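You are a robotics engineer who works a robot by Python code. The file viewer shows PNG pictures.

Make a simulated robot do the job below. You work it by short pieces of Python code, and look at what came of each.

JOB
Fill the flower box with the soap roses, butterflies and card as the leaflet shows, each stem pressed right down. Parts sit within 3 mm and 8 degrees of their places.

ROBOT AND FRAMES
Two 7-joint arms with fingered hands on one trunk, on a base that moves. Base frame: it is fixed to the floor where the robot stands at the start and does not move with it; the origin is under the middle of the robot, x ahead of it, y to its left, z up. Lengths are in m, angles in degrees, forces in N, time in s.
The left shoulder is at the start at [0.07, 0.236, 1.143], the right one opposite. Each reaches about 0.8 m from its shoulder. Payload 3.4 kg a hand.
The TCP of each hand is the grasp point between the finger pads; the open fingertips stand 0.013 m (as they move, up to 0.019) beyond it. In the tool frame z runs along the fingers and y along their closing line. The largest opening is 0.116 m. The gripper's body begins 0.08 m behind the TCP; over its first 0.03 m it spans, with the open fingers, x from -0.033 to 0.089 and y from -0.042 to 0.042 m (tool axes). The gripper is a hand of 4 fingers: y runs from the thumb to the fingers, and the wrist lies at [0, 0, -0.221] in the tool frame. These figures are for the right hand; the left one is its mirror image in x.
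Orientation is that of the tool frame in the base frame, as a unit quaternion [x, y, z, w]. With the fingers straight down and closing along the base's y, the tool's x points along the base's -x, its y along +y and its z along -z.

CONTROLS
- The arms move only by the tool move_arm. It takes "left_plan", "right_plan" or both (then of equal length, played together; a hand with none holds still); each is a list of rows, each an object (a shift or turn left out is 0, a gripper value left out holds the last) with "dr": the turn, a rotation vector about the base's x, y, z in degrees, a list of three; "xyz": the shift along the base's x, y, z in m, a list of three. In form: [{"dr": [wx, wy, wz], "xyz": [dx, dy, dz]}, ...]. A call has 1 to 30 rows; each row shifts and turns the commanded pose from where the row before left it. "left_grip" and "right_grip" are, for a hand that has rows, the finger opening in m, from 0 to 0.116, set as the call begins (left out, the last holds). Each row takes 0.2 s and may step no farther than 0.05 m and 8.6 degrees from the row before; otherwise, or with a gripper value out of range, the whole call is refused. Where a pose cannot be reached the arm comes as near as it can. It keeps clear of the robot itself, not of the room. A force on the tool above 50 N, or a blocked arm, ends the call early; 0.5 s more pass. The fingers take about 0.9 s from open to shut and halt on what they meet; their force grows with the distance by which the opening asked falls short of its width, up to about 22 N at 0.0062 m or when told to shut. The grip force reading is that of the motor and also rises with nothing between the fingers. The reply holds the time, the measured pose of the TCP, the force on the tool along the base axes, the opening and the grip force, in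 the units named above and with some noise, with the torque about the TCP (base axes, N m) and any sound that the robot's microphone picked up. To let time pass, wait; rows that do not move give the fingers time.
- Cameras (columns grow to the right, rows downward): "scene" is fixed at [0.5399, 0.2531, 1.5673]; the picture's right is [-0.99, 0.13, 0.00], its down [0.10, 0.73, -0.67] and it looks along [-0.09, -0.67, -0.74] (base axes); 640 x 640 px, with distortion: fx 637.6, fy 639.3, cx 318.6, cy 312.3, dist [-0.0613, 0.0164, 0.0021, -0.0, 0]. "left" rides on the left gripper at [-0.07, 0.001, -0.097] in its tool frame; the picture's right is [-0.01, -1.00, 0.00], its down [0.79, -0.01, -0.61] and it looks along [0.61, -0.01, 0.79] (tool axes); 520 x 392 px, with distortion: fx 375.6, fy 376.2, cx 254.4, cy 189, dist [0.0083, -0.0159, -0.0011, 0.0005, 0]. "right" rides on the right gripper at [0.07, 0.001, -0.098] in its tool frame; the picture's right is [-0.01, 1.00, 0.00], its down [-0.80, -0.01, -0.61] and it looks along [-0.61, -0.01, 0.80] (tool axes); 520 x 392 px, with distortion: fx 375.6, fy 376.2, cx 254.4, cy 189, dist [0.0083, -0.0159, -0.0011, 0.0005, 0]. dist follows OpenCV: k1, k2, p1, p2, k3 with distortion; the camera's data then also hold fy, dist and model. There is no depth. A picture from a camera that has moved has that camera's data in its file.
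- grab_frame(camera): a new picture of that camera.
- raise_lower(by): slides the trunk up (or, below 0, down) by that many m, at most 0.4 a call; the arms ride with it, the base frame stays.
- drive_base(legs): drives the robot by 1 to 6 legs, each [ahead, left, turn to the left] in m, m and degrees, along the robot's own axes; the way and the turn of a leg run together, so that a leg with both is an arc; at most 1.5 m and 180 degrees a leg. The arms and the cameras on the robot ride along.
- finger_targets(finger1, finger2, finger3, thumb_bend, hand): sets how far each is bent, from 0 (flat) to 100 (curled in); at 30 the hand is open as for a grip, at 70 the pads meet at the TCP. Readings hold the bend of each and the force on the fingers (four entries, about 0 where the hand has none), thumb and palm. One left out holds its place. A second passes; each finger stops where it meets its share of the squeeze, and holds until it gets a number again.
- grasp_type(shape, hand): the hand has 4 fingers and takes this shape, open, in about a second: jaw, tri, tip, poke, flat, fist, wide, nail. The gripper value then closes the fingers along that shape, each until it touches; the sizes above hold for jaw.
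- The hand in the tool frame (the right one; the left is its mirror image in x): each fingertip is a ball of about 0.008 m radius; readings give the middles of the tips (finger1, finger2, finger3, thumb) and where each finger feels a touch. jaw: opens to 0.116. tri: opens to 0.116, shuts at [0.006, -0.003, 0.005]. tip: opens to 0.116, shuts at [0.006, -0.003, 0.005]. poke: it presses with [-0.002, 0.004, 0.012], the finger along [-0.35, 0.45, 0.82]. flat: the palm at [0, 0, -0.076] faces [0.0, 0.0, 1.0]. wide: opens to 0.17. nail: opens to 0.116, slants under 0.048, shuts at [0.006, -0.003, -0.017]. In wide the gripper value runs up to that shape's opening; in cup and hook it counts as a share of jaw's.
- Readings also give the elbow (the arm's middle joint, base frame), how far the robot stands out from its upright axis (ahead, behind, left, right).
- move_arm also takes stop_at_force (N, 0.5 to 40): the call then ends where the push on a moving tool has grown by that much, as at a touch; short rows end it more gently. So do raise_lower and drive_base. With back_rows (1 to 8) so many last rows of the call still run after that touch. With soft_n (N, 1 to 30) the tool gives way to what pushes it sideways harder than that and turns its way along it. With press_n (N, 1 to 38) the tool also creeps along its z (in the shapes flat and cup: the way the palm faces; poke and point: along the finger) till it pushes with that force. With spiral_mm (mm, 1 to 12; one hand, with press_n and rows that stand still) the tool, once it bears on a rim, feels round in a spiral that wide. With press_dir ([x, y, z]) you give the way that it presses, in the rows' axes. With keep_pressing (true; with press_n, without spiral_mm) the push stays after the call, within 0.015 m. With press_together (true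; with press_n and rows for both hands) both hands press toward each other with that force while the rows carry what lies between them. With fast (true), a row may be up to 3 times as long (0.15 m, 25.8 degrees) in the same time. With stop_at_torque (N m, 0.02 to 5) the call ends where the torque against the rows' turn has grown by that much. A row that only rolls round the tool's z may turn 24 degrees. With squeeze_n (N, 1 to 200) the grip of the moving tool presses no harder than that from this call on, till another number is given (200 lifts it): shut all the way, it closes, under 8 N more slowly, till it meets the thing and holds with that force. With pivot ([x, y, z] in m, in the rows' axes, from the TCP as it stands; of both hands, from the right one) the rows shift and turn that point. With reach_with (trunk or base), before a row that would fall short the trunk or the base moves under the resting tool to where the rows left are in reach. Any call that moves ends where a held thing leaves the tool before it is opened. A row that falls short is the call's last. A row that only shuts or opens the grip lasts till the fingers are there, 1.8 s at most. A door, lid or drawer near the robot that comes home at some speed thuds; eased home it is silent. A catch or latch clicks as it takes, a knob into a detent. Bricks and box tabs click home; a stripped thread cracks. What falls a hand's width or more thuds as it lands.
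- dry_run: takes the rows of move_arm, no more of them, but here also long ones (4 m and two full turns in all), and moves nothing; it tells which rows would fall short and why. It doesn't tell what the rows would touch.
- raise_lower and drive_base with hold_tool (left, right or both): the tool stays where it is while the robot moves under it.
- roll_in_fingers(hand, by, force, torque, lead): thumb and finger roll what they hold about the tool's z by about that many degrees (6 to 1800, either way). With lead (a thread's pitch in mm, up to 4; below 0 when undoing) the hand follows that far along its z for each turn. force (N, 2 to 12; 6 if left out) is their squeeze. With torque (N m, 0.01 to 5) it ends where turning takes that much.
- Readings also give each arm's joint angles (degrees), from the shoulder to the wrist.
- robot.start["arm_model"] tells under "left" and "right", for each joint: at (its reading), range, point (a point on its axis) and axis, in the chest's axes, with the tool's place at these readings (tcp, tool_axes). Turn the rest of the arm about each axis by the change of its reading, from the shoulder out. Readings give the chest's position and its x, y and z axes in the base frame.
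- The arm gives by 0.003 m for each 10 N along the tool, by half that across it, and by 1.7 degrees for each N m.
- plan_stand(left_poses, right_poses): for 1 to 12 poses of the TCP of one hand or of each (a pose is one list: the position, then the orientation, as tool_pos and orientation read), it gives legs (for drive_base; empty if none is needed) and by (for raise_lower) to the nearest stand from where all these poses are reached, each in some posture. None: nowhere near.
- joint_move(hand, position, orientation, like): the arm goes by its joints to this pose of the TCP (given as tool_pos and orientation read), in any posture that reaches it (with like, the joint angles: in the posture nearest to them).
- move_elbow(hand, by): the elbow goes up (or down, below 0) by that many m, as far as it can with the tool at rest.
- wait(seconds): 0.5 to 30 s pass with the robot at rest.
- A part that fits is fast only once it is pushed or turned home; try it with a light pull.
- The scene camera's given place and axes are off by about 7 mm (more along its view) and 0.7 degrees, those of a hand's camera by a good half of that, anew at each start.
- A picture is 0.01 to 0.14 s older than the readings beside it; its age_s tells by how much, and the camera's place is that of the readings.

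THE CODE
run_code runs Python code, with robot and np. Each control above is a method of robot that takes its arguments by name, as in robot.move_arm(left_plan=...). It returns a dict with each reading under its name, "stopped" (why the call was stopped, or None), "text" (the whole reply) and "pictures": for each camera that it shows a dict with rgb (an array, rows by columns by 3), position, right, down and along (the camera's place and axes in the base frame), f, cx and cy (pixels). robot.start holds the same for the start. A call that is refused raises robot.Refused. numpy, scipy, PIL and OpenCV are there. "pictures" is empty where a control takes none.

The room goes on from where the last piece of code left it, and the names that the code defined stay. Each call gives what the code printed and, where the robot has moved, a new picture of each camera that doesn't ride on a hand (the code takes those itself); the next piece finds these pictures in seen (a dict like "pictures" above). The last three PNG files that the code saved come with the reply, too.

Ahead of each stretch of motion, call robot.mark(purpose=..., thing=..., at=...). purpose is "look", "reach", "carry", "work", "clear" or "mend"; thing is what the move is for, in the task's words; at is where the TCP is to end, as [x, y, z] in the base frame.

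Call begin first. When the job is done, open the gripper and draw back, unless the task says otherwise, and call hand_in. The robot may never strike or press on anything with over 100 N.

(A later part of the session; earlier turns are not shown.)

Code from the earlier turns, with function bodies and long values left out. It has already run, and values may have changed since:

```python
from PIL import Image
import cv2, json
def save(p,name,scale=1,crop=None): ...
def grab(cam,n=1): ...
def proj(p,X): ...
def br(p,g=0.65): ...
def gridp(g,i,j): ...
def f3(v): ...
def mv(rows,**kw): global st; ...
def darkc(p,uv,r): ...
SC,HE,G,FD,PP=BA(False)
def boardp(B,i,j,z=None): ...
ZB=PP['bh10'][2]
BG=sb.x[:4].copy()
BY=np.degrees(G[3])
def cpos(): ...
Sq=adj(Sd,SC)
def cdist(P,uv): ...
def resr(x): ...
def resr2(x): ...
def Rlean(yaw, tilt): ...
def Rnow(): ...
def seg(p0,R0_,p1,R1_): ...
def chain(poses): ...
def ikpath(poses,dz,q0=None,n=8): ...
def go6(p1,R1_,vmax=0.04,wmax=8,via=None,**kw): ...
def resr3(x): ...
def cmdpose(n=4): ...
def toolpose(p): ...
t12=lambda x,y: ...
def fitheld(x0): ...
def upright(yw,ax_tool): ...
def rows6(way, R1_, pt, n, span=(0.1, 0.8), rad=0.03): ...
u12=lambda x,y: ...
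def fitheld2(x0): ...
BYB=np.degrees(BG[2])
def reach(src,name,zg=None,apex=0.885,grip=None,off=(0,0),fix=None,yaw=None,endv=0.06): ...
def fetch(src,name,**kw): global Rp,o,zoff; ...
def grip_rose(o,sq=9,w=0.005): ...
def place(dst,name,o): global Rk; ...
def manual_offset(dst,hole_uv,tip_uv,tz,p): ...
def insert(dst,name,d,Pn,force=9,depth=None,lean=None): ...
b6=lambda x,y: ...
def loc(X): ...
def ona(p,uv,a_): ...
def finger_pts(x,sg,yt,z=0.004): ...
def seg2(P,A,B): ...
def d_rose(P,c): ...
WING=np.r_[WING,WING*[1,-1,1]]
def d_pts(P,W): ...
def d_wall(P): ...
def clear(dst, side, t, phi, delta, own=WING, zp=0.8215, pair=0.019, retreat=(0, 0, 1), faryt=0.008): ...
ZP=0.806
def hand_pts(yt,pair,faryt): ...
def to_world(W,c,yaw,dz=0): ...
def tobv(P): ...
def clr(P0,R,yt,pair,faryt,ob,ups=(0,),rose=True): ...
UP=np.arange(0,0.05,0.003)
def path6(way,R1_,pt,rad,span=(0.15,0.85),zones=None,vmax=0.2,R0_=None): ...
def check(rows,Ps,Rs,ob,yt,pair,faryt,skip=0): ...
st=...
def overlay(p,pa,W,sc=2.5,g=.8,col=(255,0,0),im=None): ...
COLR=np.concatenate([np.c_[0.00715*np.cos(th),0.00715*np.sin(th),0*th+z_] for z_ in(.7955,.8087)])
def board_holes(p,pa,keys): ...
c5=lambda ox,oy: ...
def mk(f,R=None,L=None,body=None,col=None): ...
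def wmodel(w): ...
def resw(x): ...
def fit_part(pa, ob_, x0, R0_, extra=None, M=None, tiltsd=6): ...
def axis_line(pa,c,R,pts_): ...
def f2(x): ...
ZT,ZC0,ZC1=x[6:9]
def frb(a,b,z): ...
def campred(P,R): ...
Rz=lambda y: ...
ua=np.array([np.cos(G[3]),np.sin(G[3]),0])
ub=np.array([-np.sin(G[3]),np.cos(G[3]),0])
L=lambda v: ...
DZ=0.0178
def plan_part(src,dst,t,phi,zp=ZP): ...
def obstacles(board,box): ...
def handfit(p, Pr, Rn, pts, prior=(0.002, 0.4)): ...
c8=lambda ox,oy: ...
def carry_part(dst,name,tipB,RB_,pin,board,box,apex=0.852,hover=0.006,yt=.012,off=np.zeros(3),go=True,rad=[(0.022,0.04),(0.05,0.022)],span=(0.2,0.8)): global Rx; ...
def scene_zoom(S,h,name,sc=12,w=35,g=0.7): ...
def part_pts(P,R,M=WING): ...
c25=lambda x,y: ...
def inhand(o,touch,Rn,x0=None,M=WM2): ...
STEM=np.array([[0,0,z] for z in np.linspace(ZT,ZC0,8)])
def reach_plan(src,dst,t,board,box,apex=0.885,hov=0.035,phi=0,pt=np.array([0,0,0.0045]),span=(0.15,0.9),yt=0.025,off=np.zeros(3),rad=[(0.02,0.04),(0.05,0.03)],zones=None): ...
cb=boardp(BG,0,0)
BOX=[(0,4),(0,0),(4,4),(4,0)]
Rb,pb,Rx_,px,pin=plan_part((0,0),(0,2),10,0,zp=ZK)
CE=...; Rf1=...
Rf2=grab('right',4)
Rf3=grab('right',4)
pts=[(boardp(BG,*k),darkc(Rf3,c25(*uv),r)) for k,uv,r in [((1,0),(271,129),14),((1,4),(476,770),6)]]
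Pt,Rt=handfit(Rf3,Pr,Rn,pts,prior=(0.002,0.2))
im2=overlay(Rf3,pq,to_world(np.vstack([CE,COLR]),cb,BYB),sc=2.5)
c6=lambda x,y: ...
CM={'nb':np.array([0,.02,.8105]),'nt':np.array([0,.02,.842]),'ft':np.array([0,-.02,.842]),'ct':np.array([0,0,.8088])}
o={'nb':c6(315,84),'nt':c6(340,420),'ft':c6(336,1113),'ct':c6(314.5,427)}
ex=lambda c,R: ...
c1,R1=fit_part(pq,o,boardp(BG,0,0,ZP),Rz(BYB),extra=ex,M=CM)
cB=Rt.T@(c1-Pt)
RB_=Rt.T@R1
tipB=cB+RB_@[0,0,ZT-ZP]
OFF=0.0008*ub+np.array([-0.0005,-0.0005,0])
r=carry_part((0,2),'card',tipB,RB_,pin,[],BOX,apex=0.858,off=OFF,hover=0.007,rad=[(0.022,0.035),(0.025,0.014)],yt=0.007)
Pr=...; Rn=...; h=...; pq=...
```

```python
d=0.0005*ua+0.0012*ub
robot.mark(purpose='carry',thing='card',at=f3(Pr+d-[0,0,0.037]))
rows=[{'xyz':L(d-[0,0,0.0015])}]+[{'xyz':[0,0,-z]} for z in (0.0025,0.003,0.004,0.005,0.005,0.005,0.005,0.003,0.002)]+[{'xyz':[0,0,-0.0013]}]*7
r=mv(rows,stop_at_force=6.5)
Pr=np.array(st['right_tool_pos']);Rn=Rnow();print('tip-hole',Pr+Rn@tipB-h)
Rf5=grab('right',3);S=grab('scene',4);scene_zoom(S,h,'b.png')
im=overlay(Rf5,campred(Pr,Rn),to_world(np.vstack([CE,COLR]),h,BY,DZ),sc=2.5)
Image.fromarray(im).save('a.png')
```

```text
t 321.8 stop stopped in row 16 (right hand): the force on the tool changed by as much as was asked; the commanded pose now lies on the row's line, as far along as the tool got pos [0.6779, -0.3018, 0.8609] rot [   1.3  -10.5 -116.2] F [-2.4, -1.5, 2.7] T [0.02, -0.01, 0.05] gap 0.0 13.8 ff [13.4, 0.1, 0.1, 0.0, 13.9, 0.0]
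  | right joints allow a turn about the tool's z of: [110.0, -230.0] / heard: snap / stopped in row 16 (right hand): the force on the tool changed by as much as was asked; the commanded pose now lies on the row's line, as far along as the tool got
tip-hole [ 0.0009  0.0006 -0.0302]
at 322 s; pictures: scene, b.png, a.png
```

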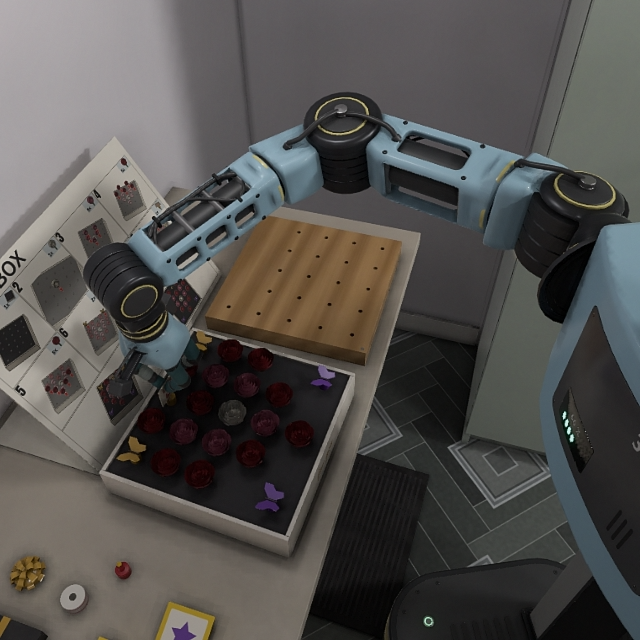

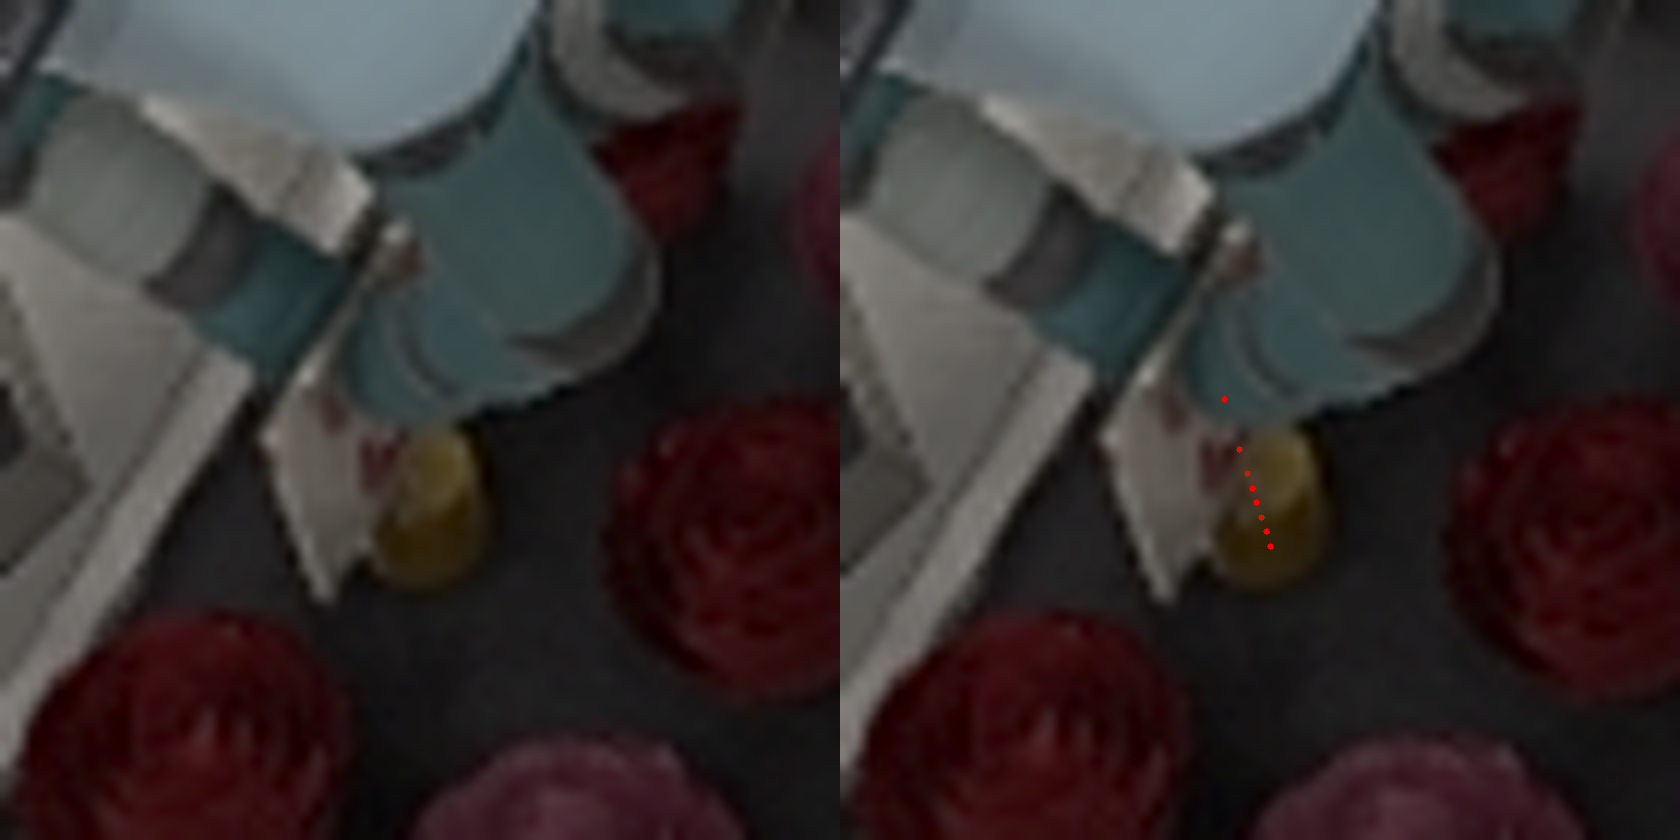

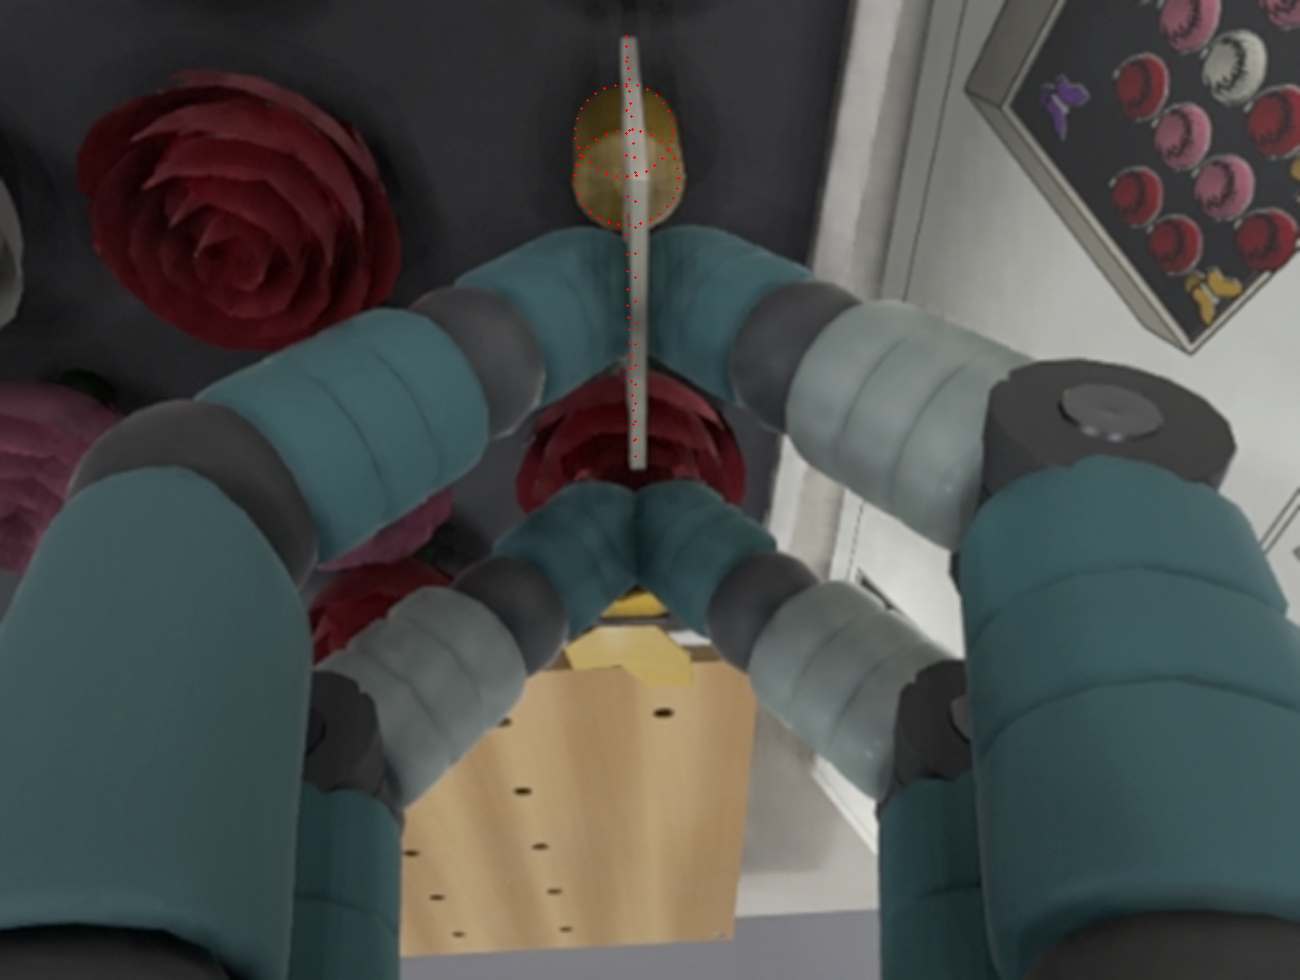

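```python
a=cpos();e=np.array([0.50,-0.38,1.04])
robot.mark(purpose='clear',thing='card',at=f3(e))
r1=[{'xyz':[0,0,0.0005]},{'xyz':[0,0,0.0005]},{'xyz':[0,0,0.006]},{'xyz':[0,0,0.013]},{'xyz':L(-0.001*ua+[0,0,0.02])}]
a1=a+np.sum([q['xyz'] for q in r1],0)
rows,Ps,Rs=path6([a1,a1+[0,0,0.04]-0.015*ua,e],Rlean(-105,0),np.zeros(3),rad=[(0.035,0.06)],span=(0.1,0.95))
print(clr(a,Rnow(),0.020,0.019,0.020,obstacles([],BOX+[(0,2)]),UP))
ok=check(r1+rows,Ps,Rs,obstacles([],BOX+[(0,2)]),0.066,0.019,0.066)
if ok:
    mv(r1,right_grip=0.024)
    mv(rows,right_grip=0.116)
    SF=grab('scene',8);RF=grab('right',4)
    save(br(SF,0.75),'a.png',4.5,(85,310,375,570));save(br(RF,0.8),'b.png',2);save(br(SF,0.9),'c.png',4,(0,130,235,480))
```

```text
{'x02': 11.1, 'rose': 10.5}
14 rows {} every row is in reach
t 324.2 stop None pos [0.6792, -0.3001, 0.9013] rot [   1.3  -10.5 -116.1] F [-0.1, -0.1, -0.5] T [-0.01, 0.0, -0.03] gap 0.0226 0.0 ff [0.0, 0.0, 0.1, 0.0, 0.0, 0.0]
  | right joints allow a turn about the tool's z of: [110.0, -230.0]
t 326.8 stop None pos [0.5007, -0.3805, 1.0399] rot [   0.    -0.3 -104.9] F [0.3, 0.4, 0.4] T [-0.01, 0.01, -0.01] gap 0.1152 0.1 ff [0.1, 0.0, 0.1, 0.0, 0.0, 0.0]
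  | right joints allow a turn about the tool's z of: [120.0, -210.0]
at 327 s; pictures: scene, a.png, b.png, c.png
```

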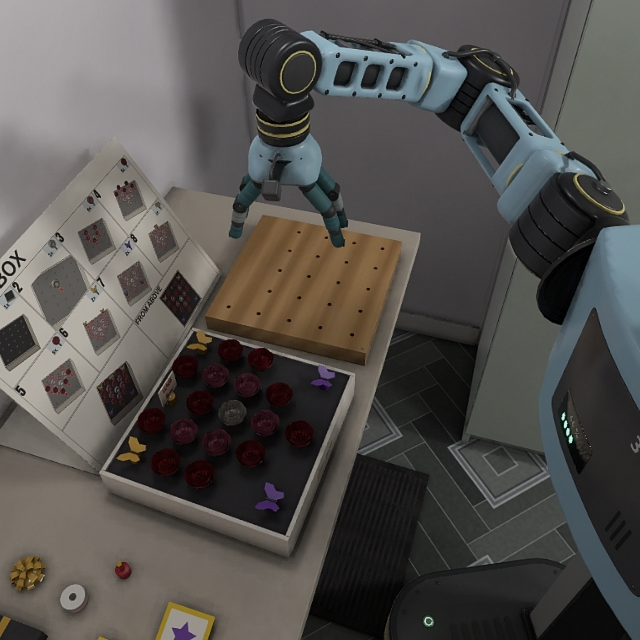

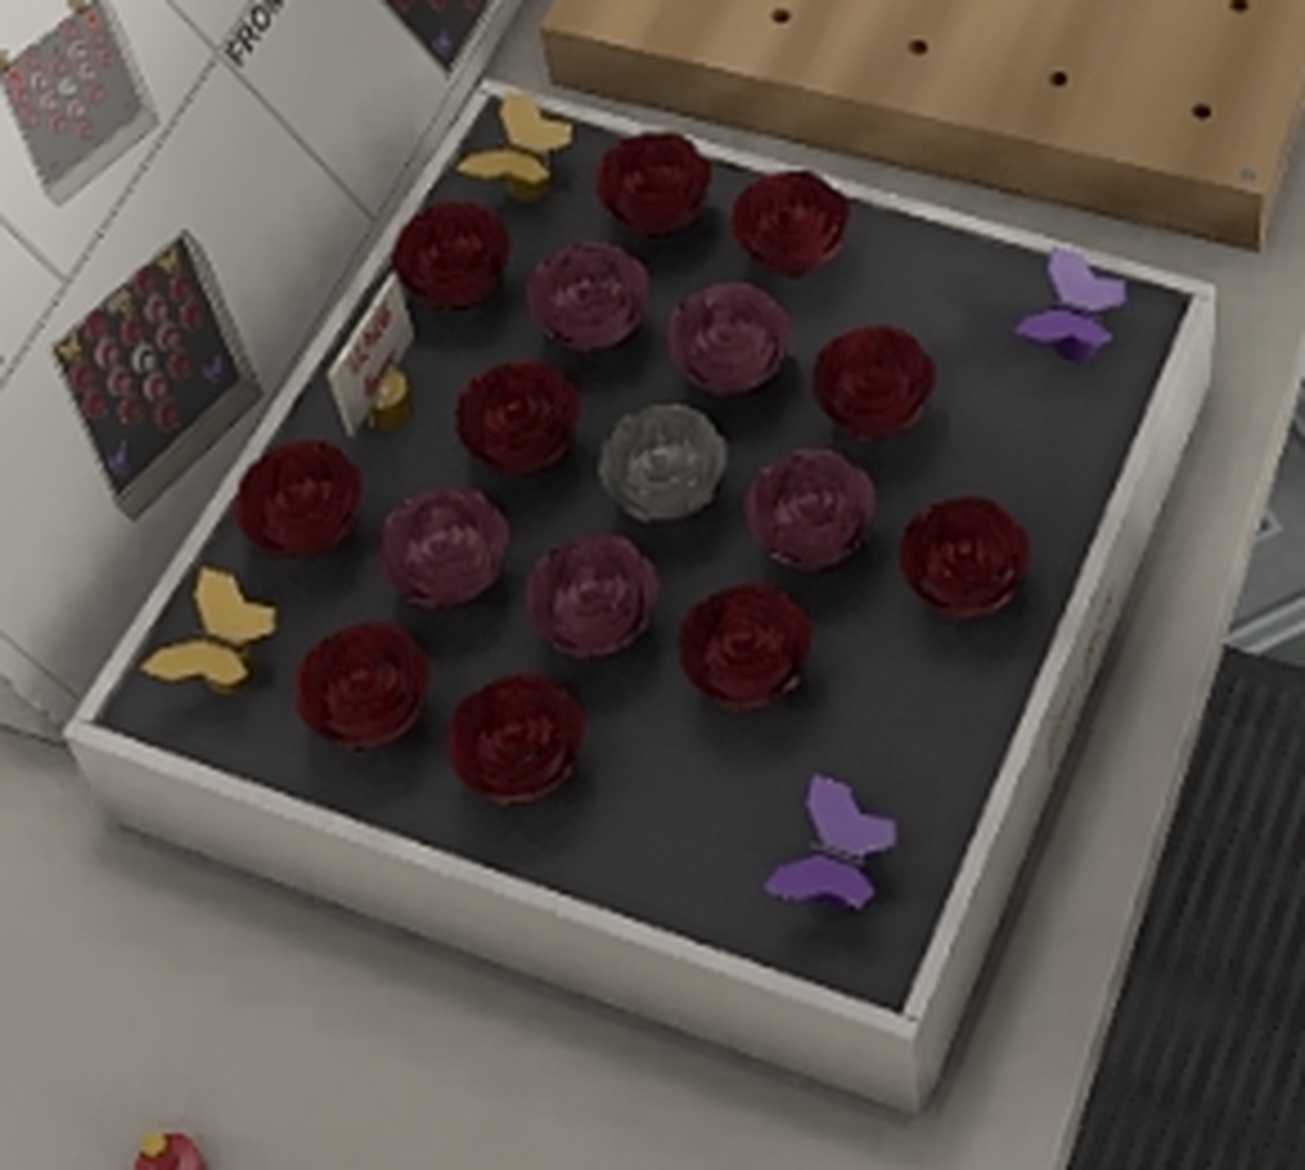

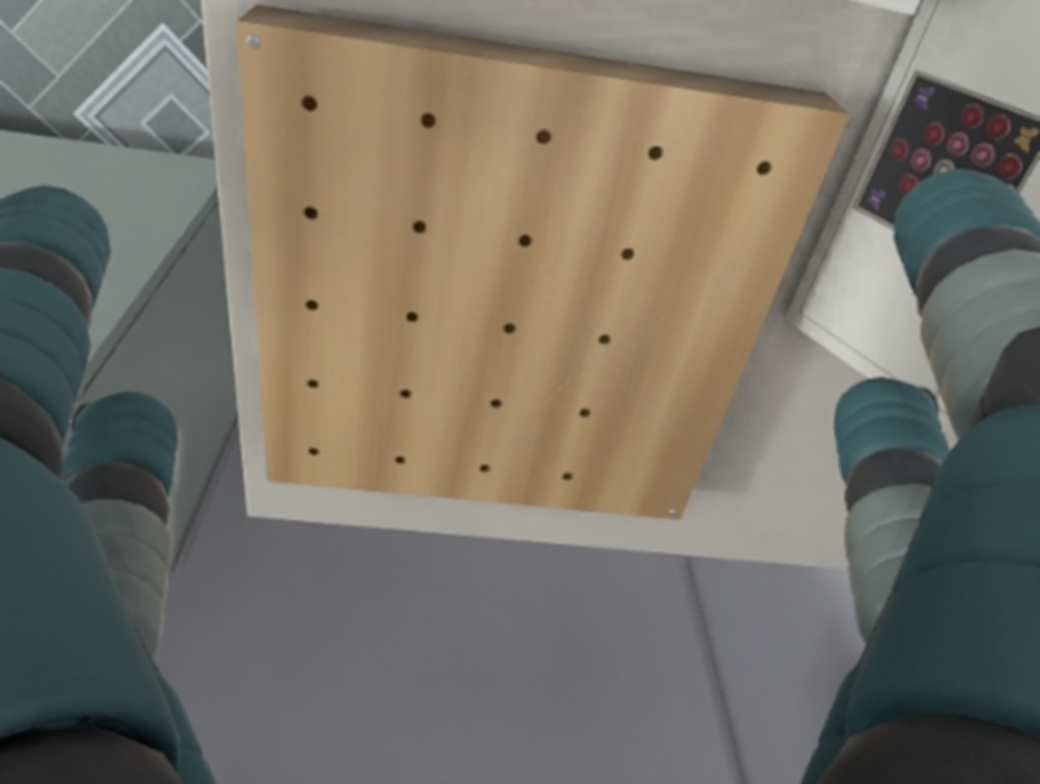

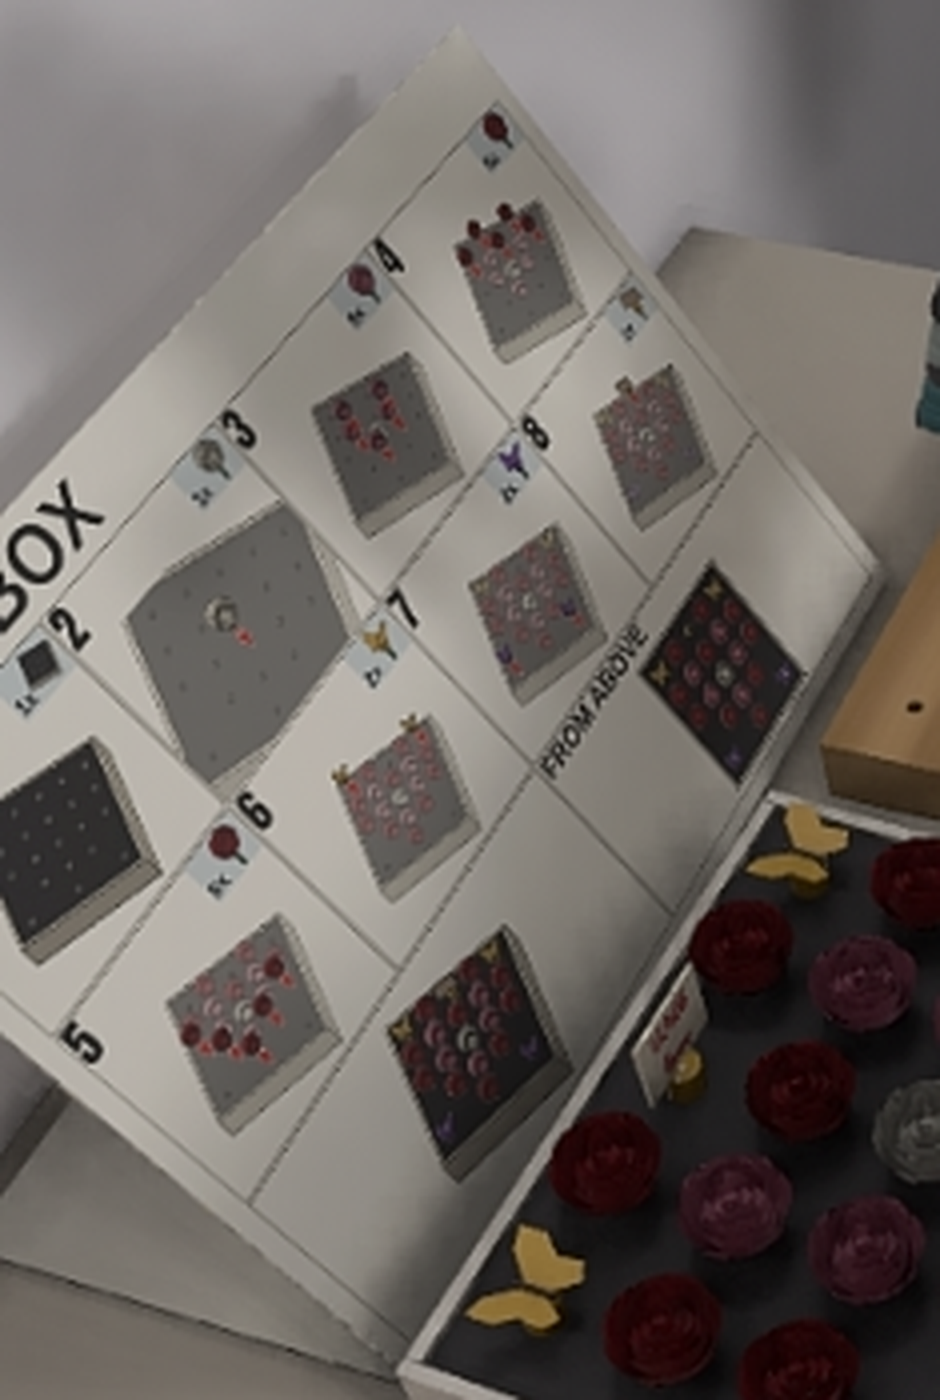

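```python
sc=5;ox,oy=100,322
im=cv2.resize(br(SF,.75)[oy:oy+215,ox:ox+262],None,fx=sc,fy=sc,interpolation=cv2.INTER_CUBIC)
W=[to_world(WING,gridp(G,*k),BY,DZ) for k in BOX]+[to_world(CE,gridp(G,0,2),BY,DZ)]
th=np.linspace(0,2*np.pi,30)
for k in [(0,1),(0,3)]+[(i,j) for i in(1,2) for j in range(5)]+[(3,1),(3,2),(3,3),(4,2)]:
    W.append(gridp(G,*k)*[1,1,0]+np.c_[0.018*np.cos(th),0.018*np.sin(th),0*th+0.834])
for uv in (proj(Sq,np.vstack(W))+.5-[ox,oy])*sc: cv2.circle(im,(int(uv[0]),int(uv[1])),1,(0,255,0),-1)
Image.fromarray(im).save('a.png')
# leaflet top view, seen from the hand camera a little earlier; turned so that the far side is up
A=np.array(Image.fromarray(br(Rf2,.9)).crop((375,0,520,150)).resize((725,750),Image.LANCZOS).rotate(90,expand=True))
B=np.array(Image.fromarray(br(Rf1,.9)).crop((375,0,520,150)).resize((725,750),Image.LANCZOS).rotate(90,expand=True))
Image.fromarray(np.hstack([A,B])).save('b.png')
S0=robot.start['pictures']['scene']['rgb']
Image.fromarray(np.hstack([S0,SF['rgb']])).save('c.png')
```

```text
at 327 s; pictures: a.png, b.png, c.png
```

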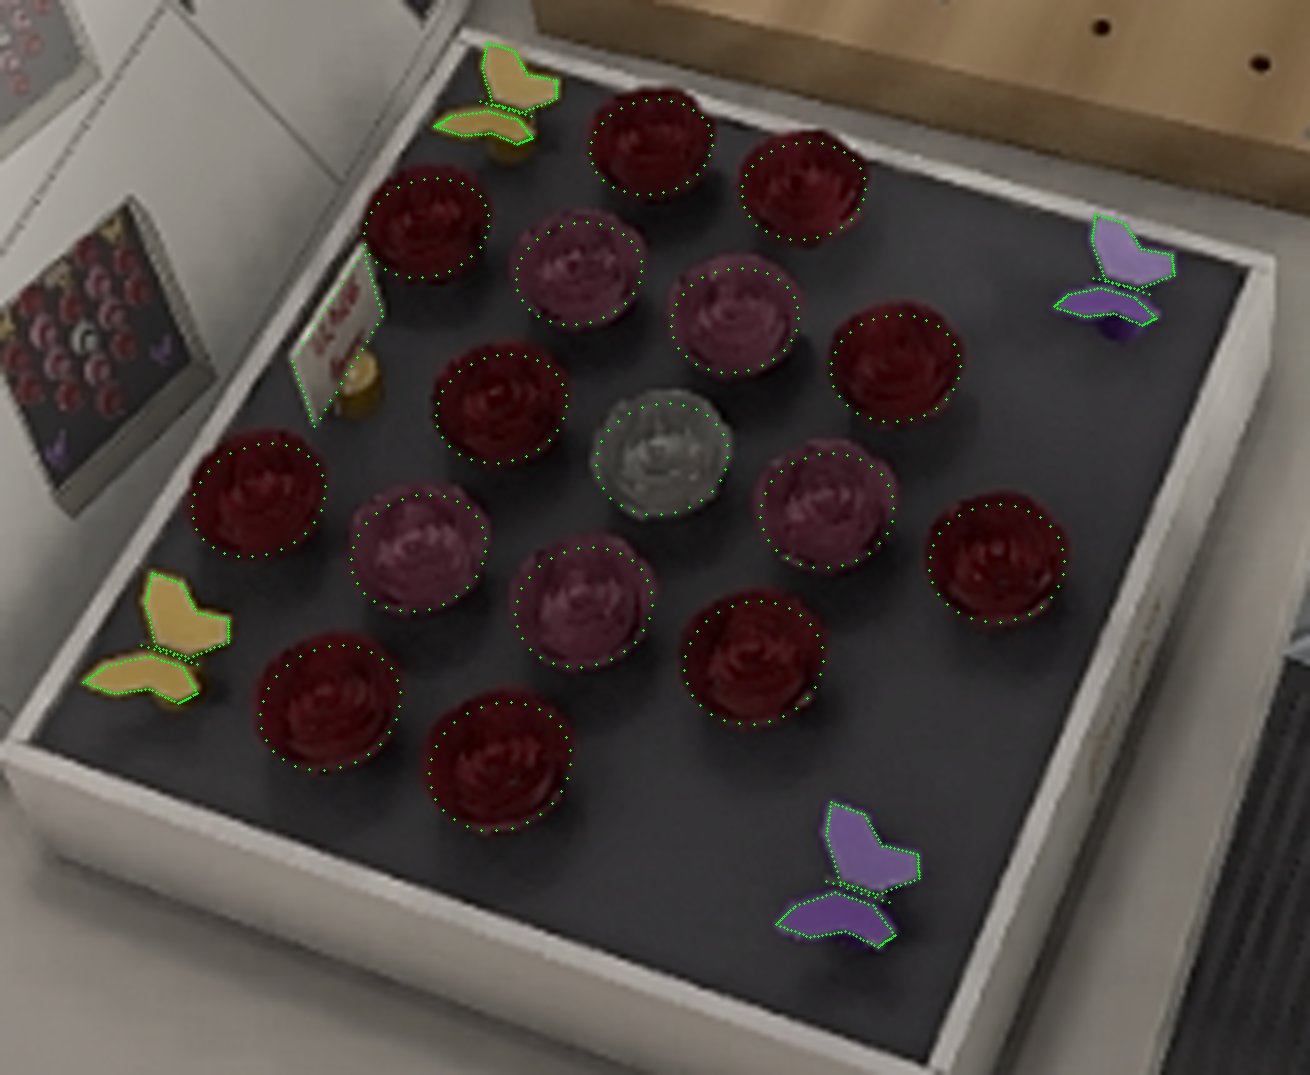

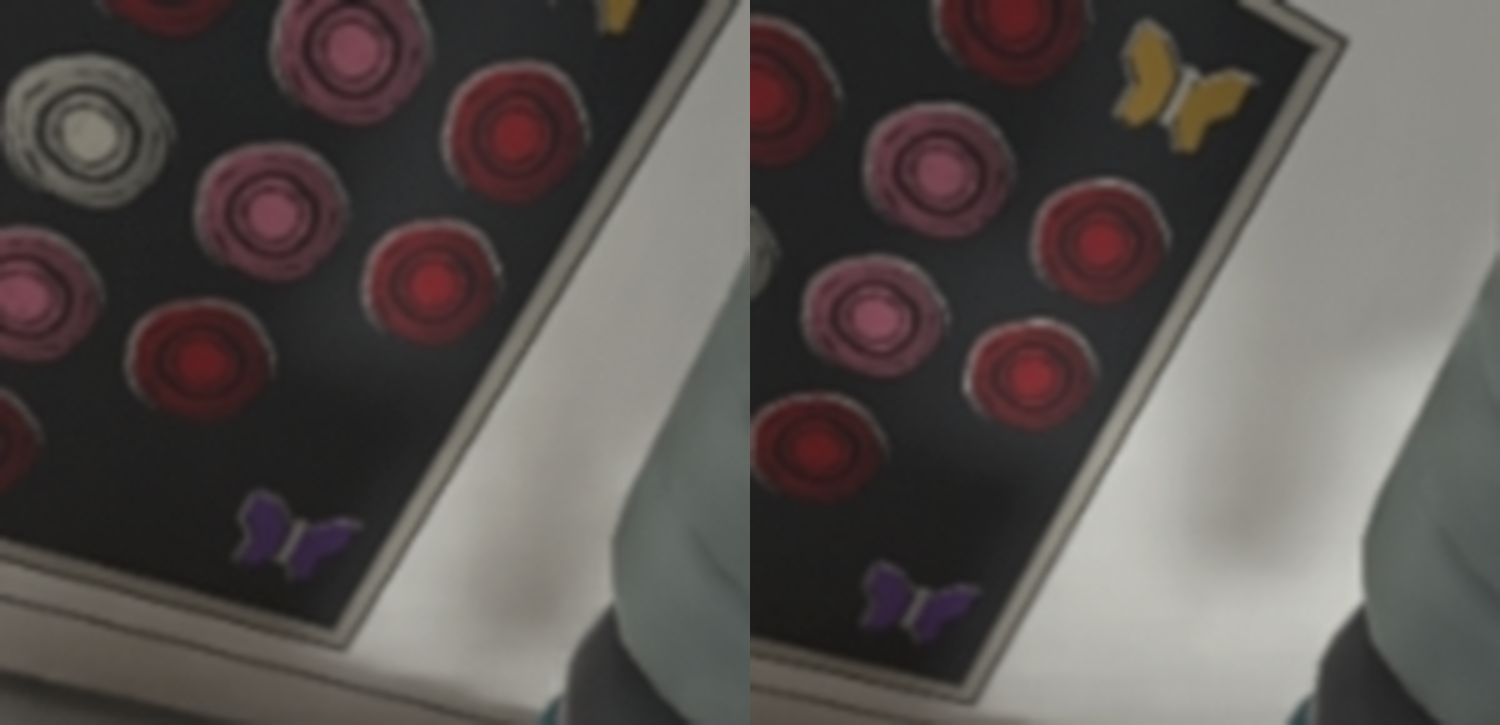

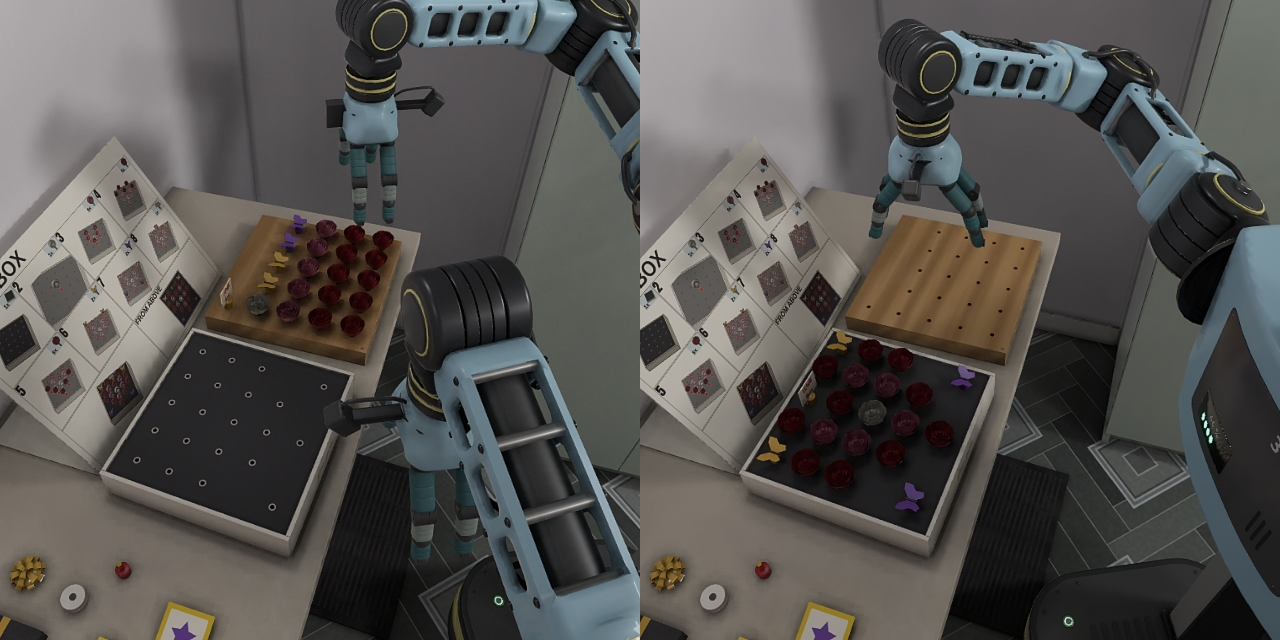

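Request:
hand_in()

```text
Handed in.
```

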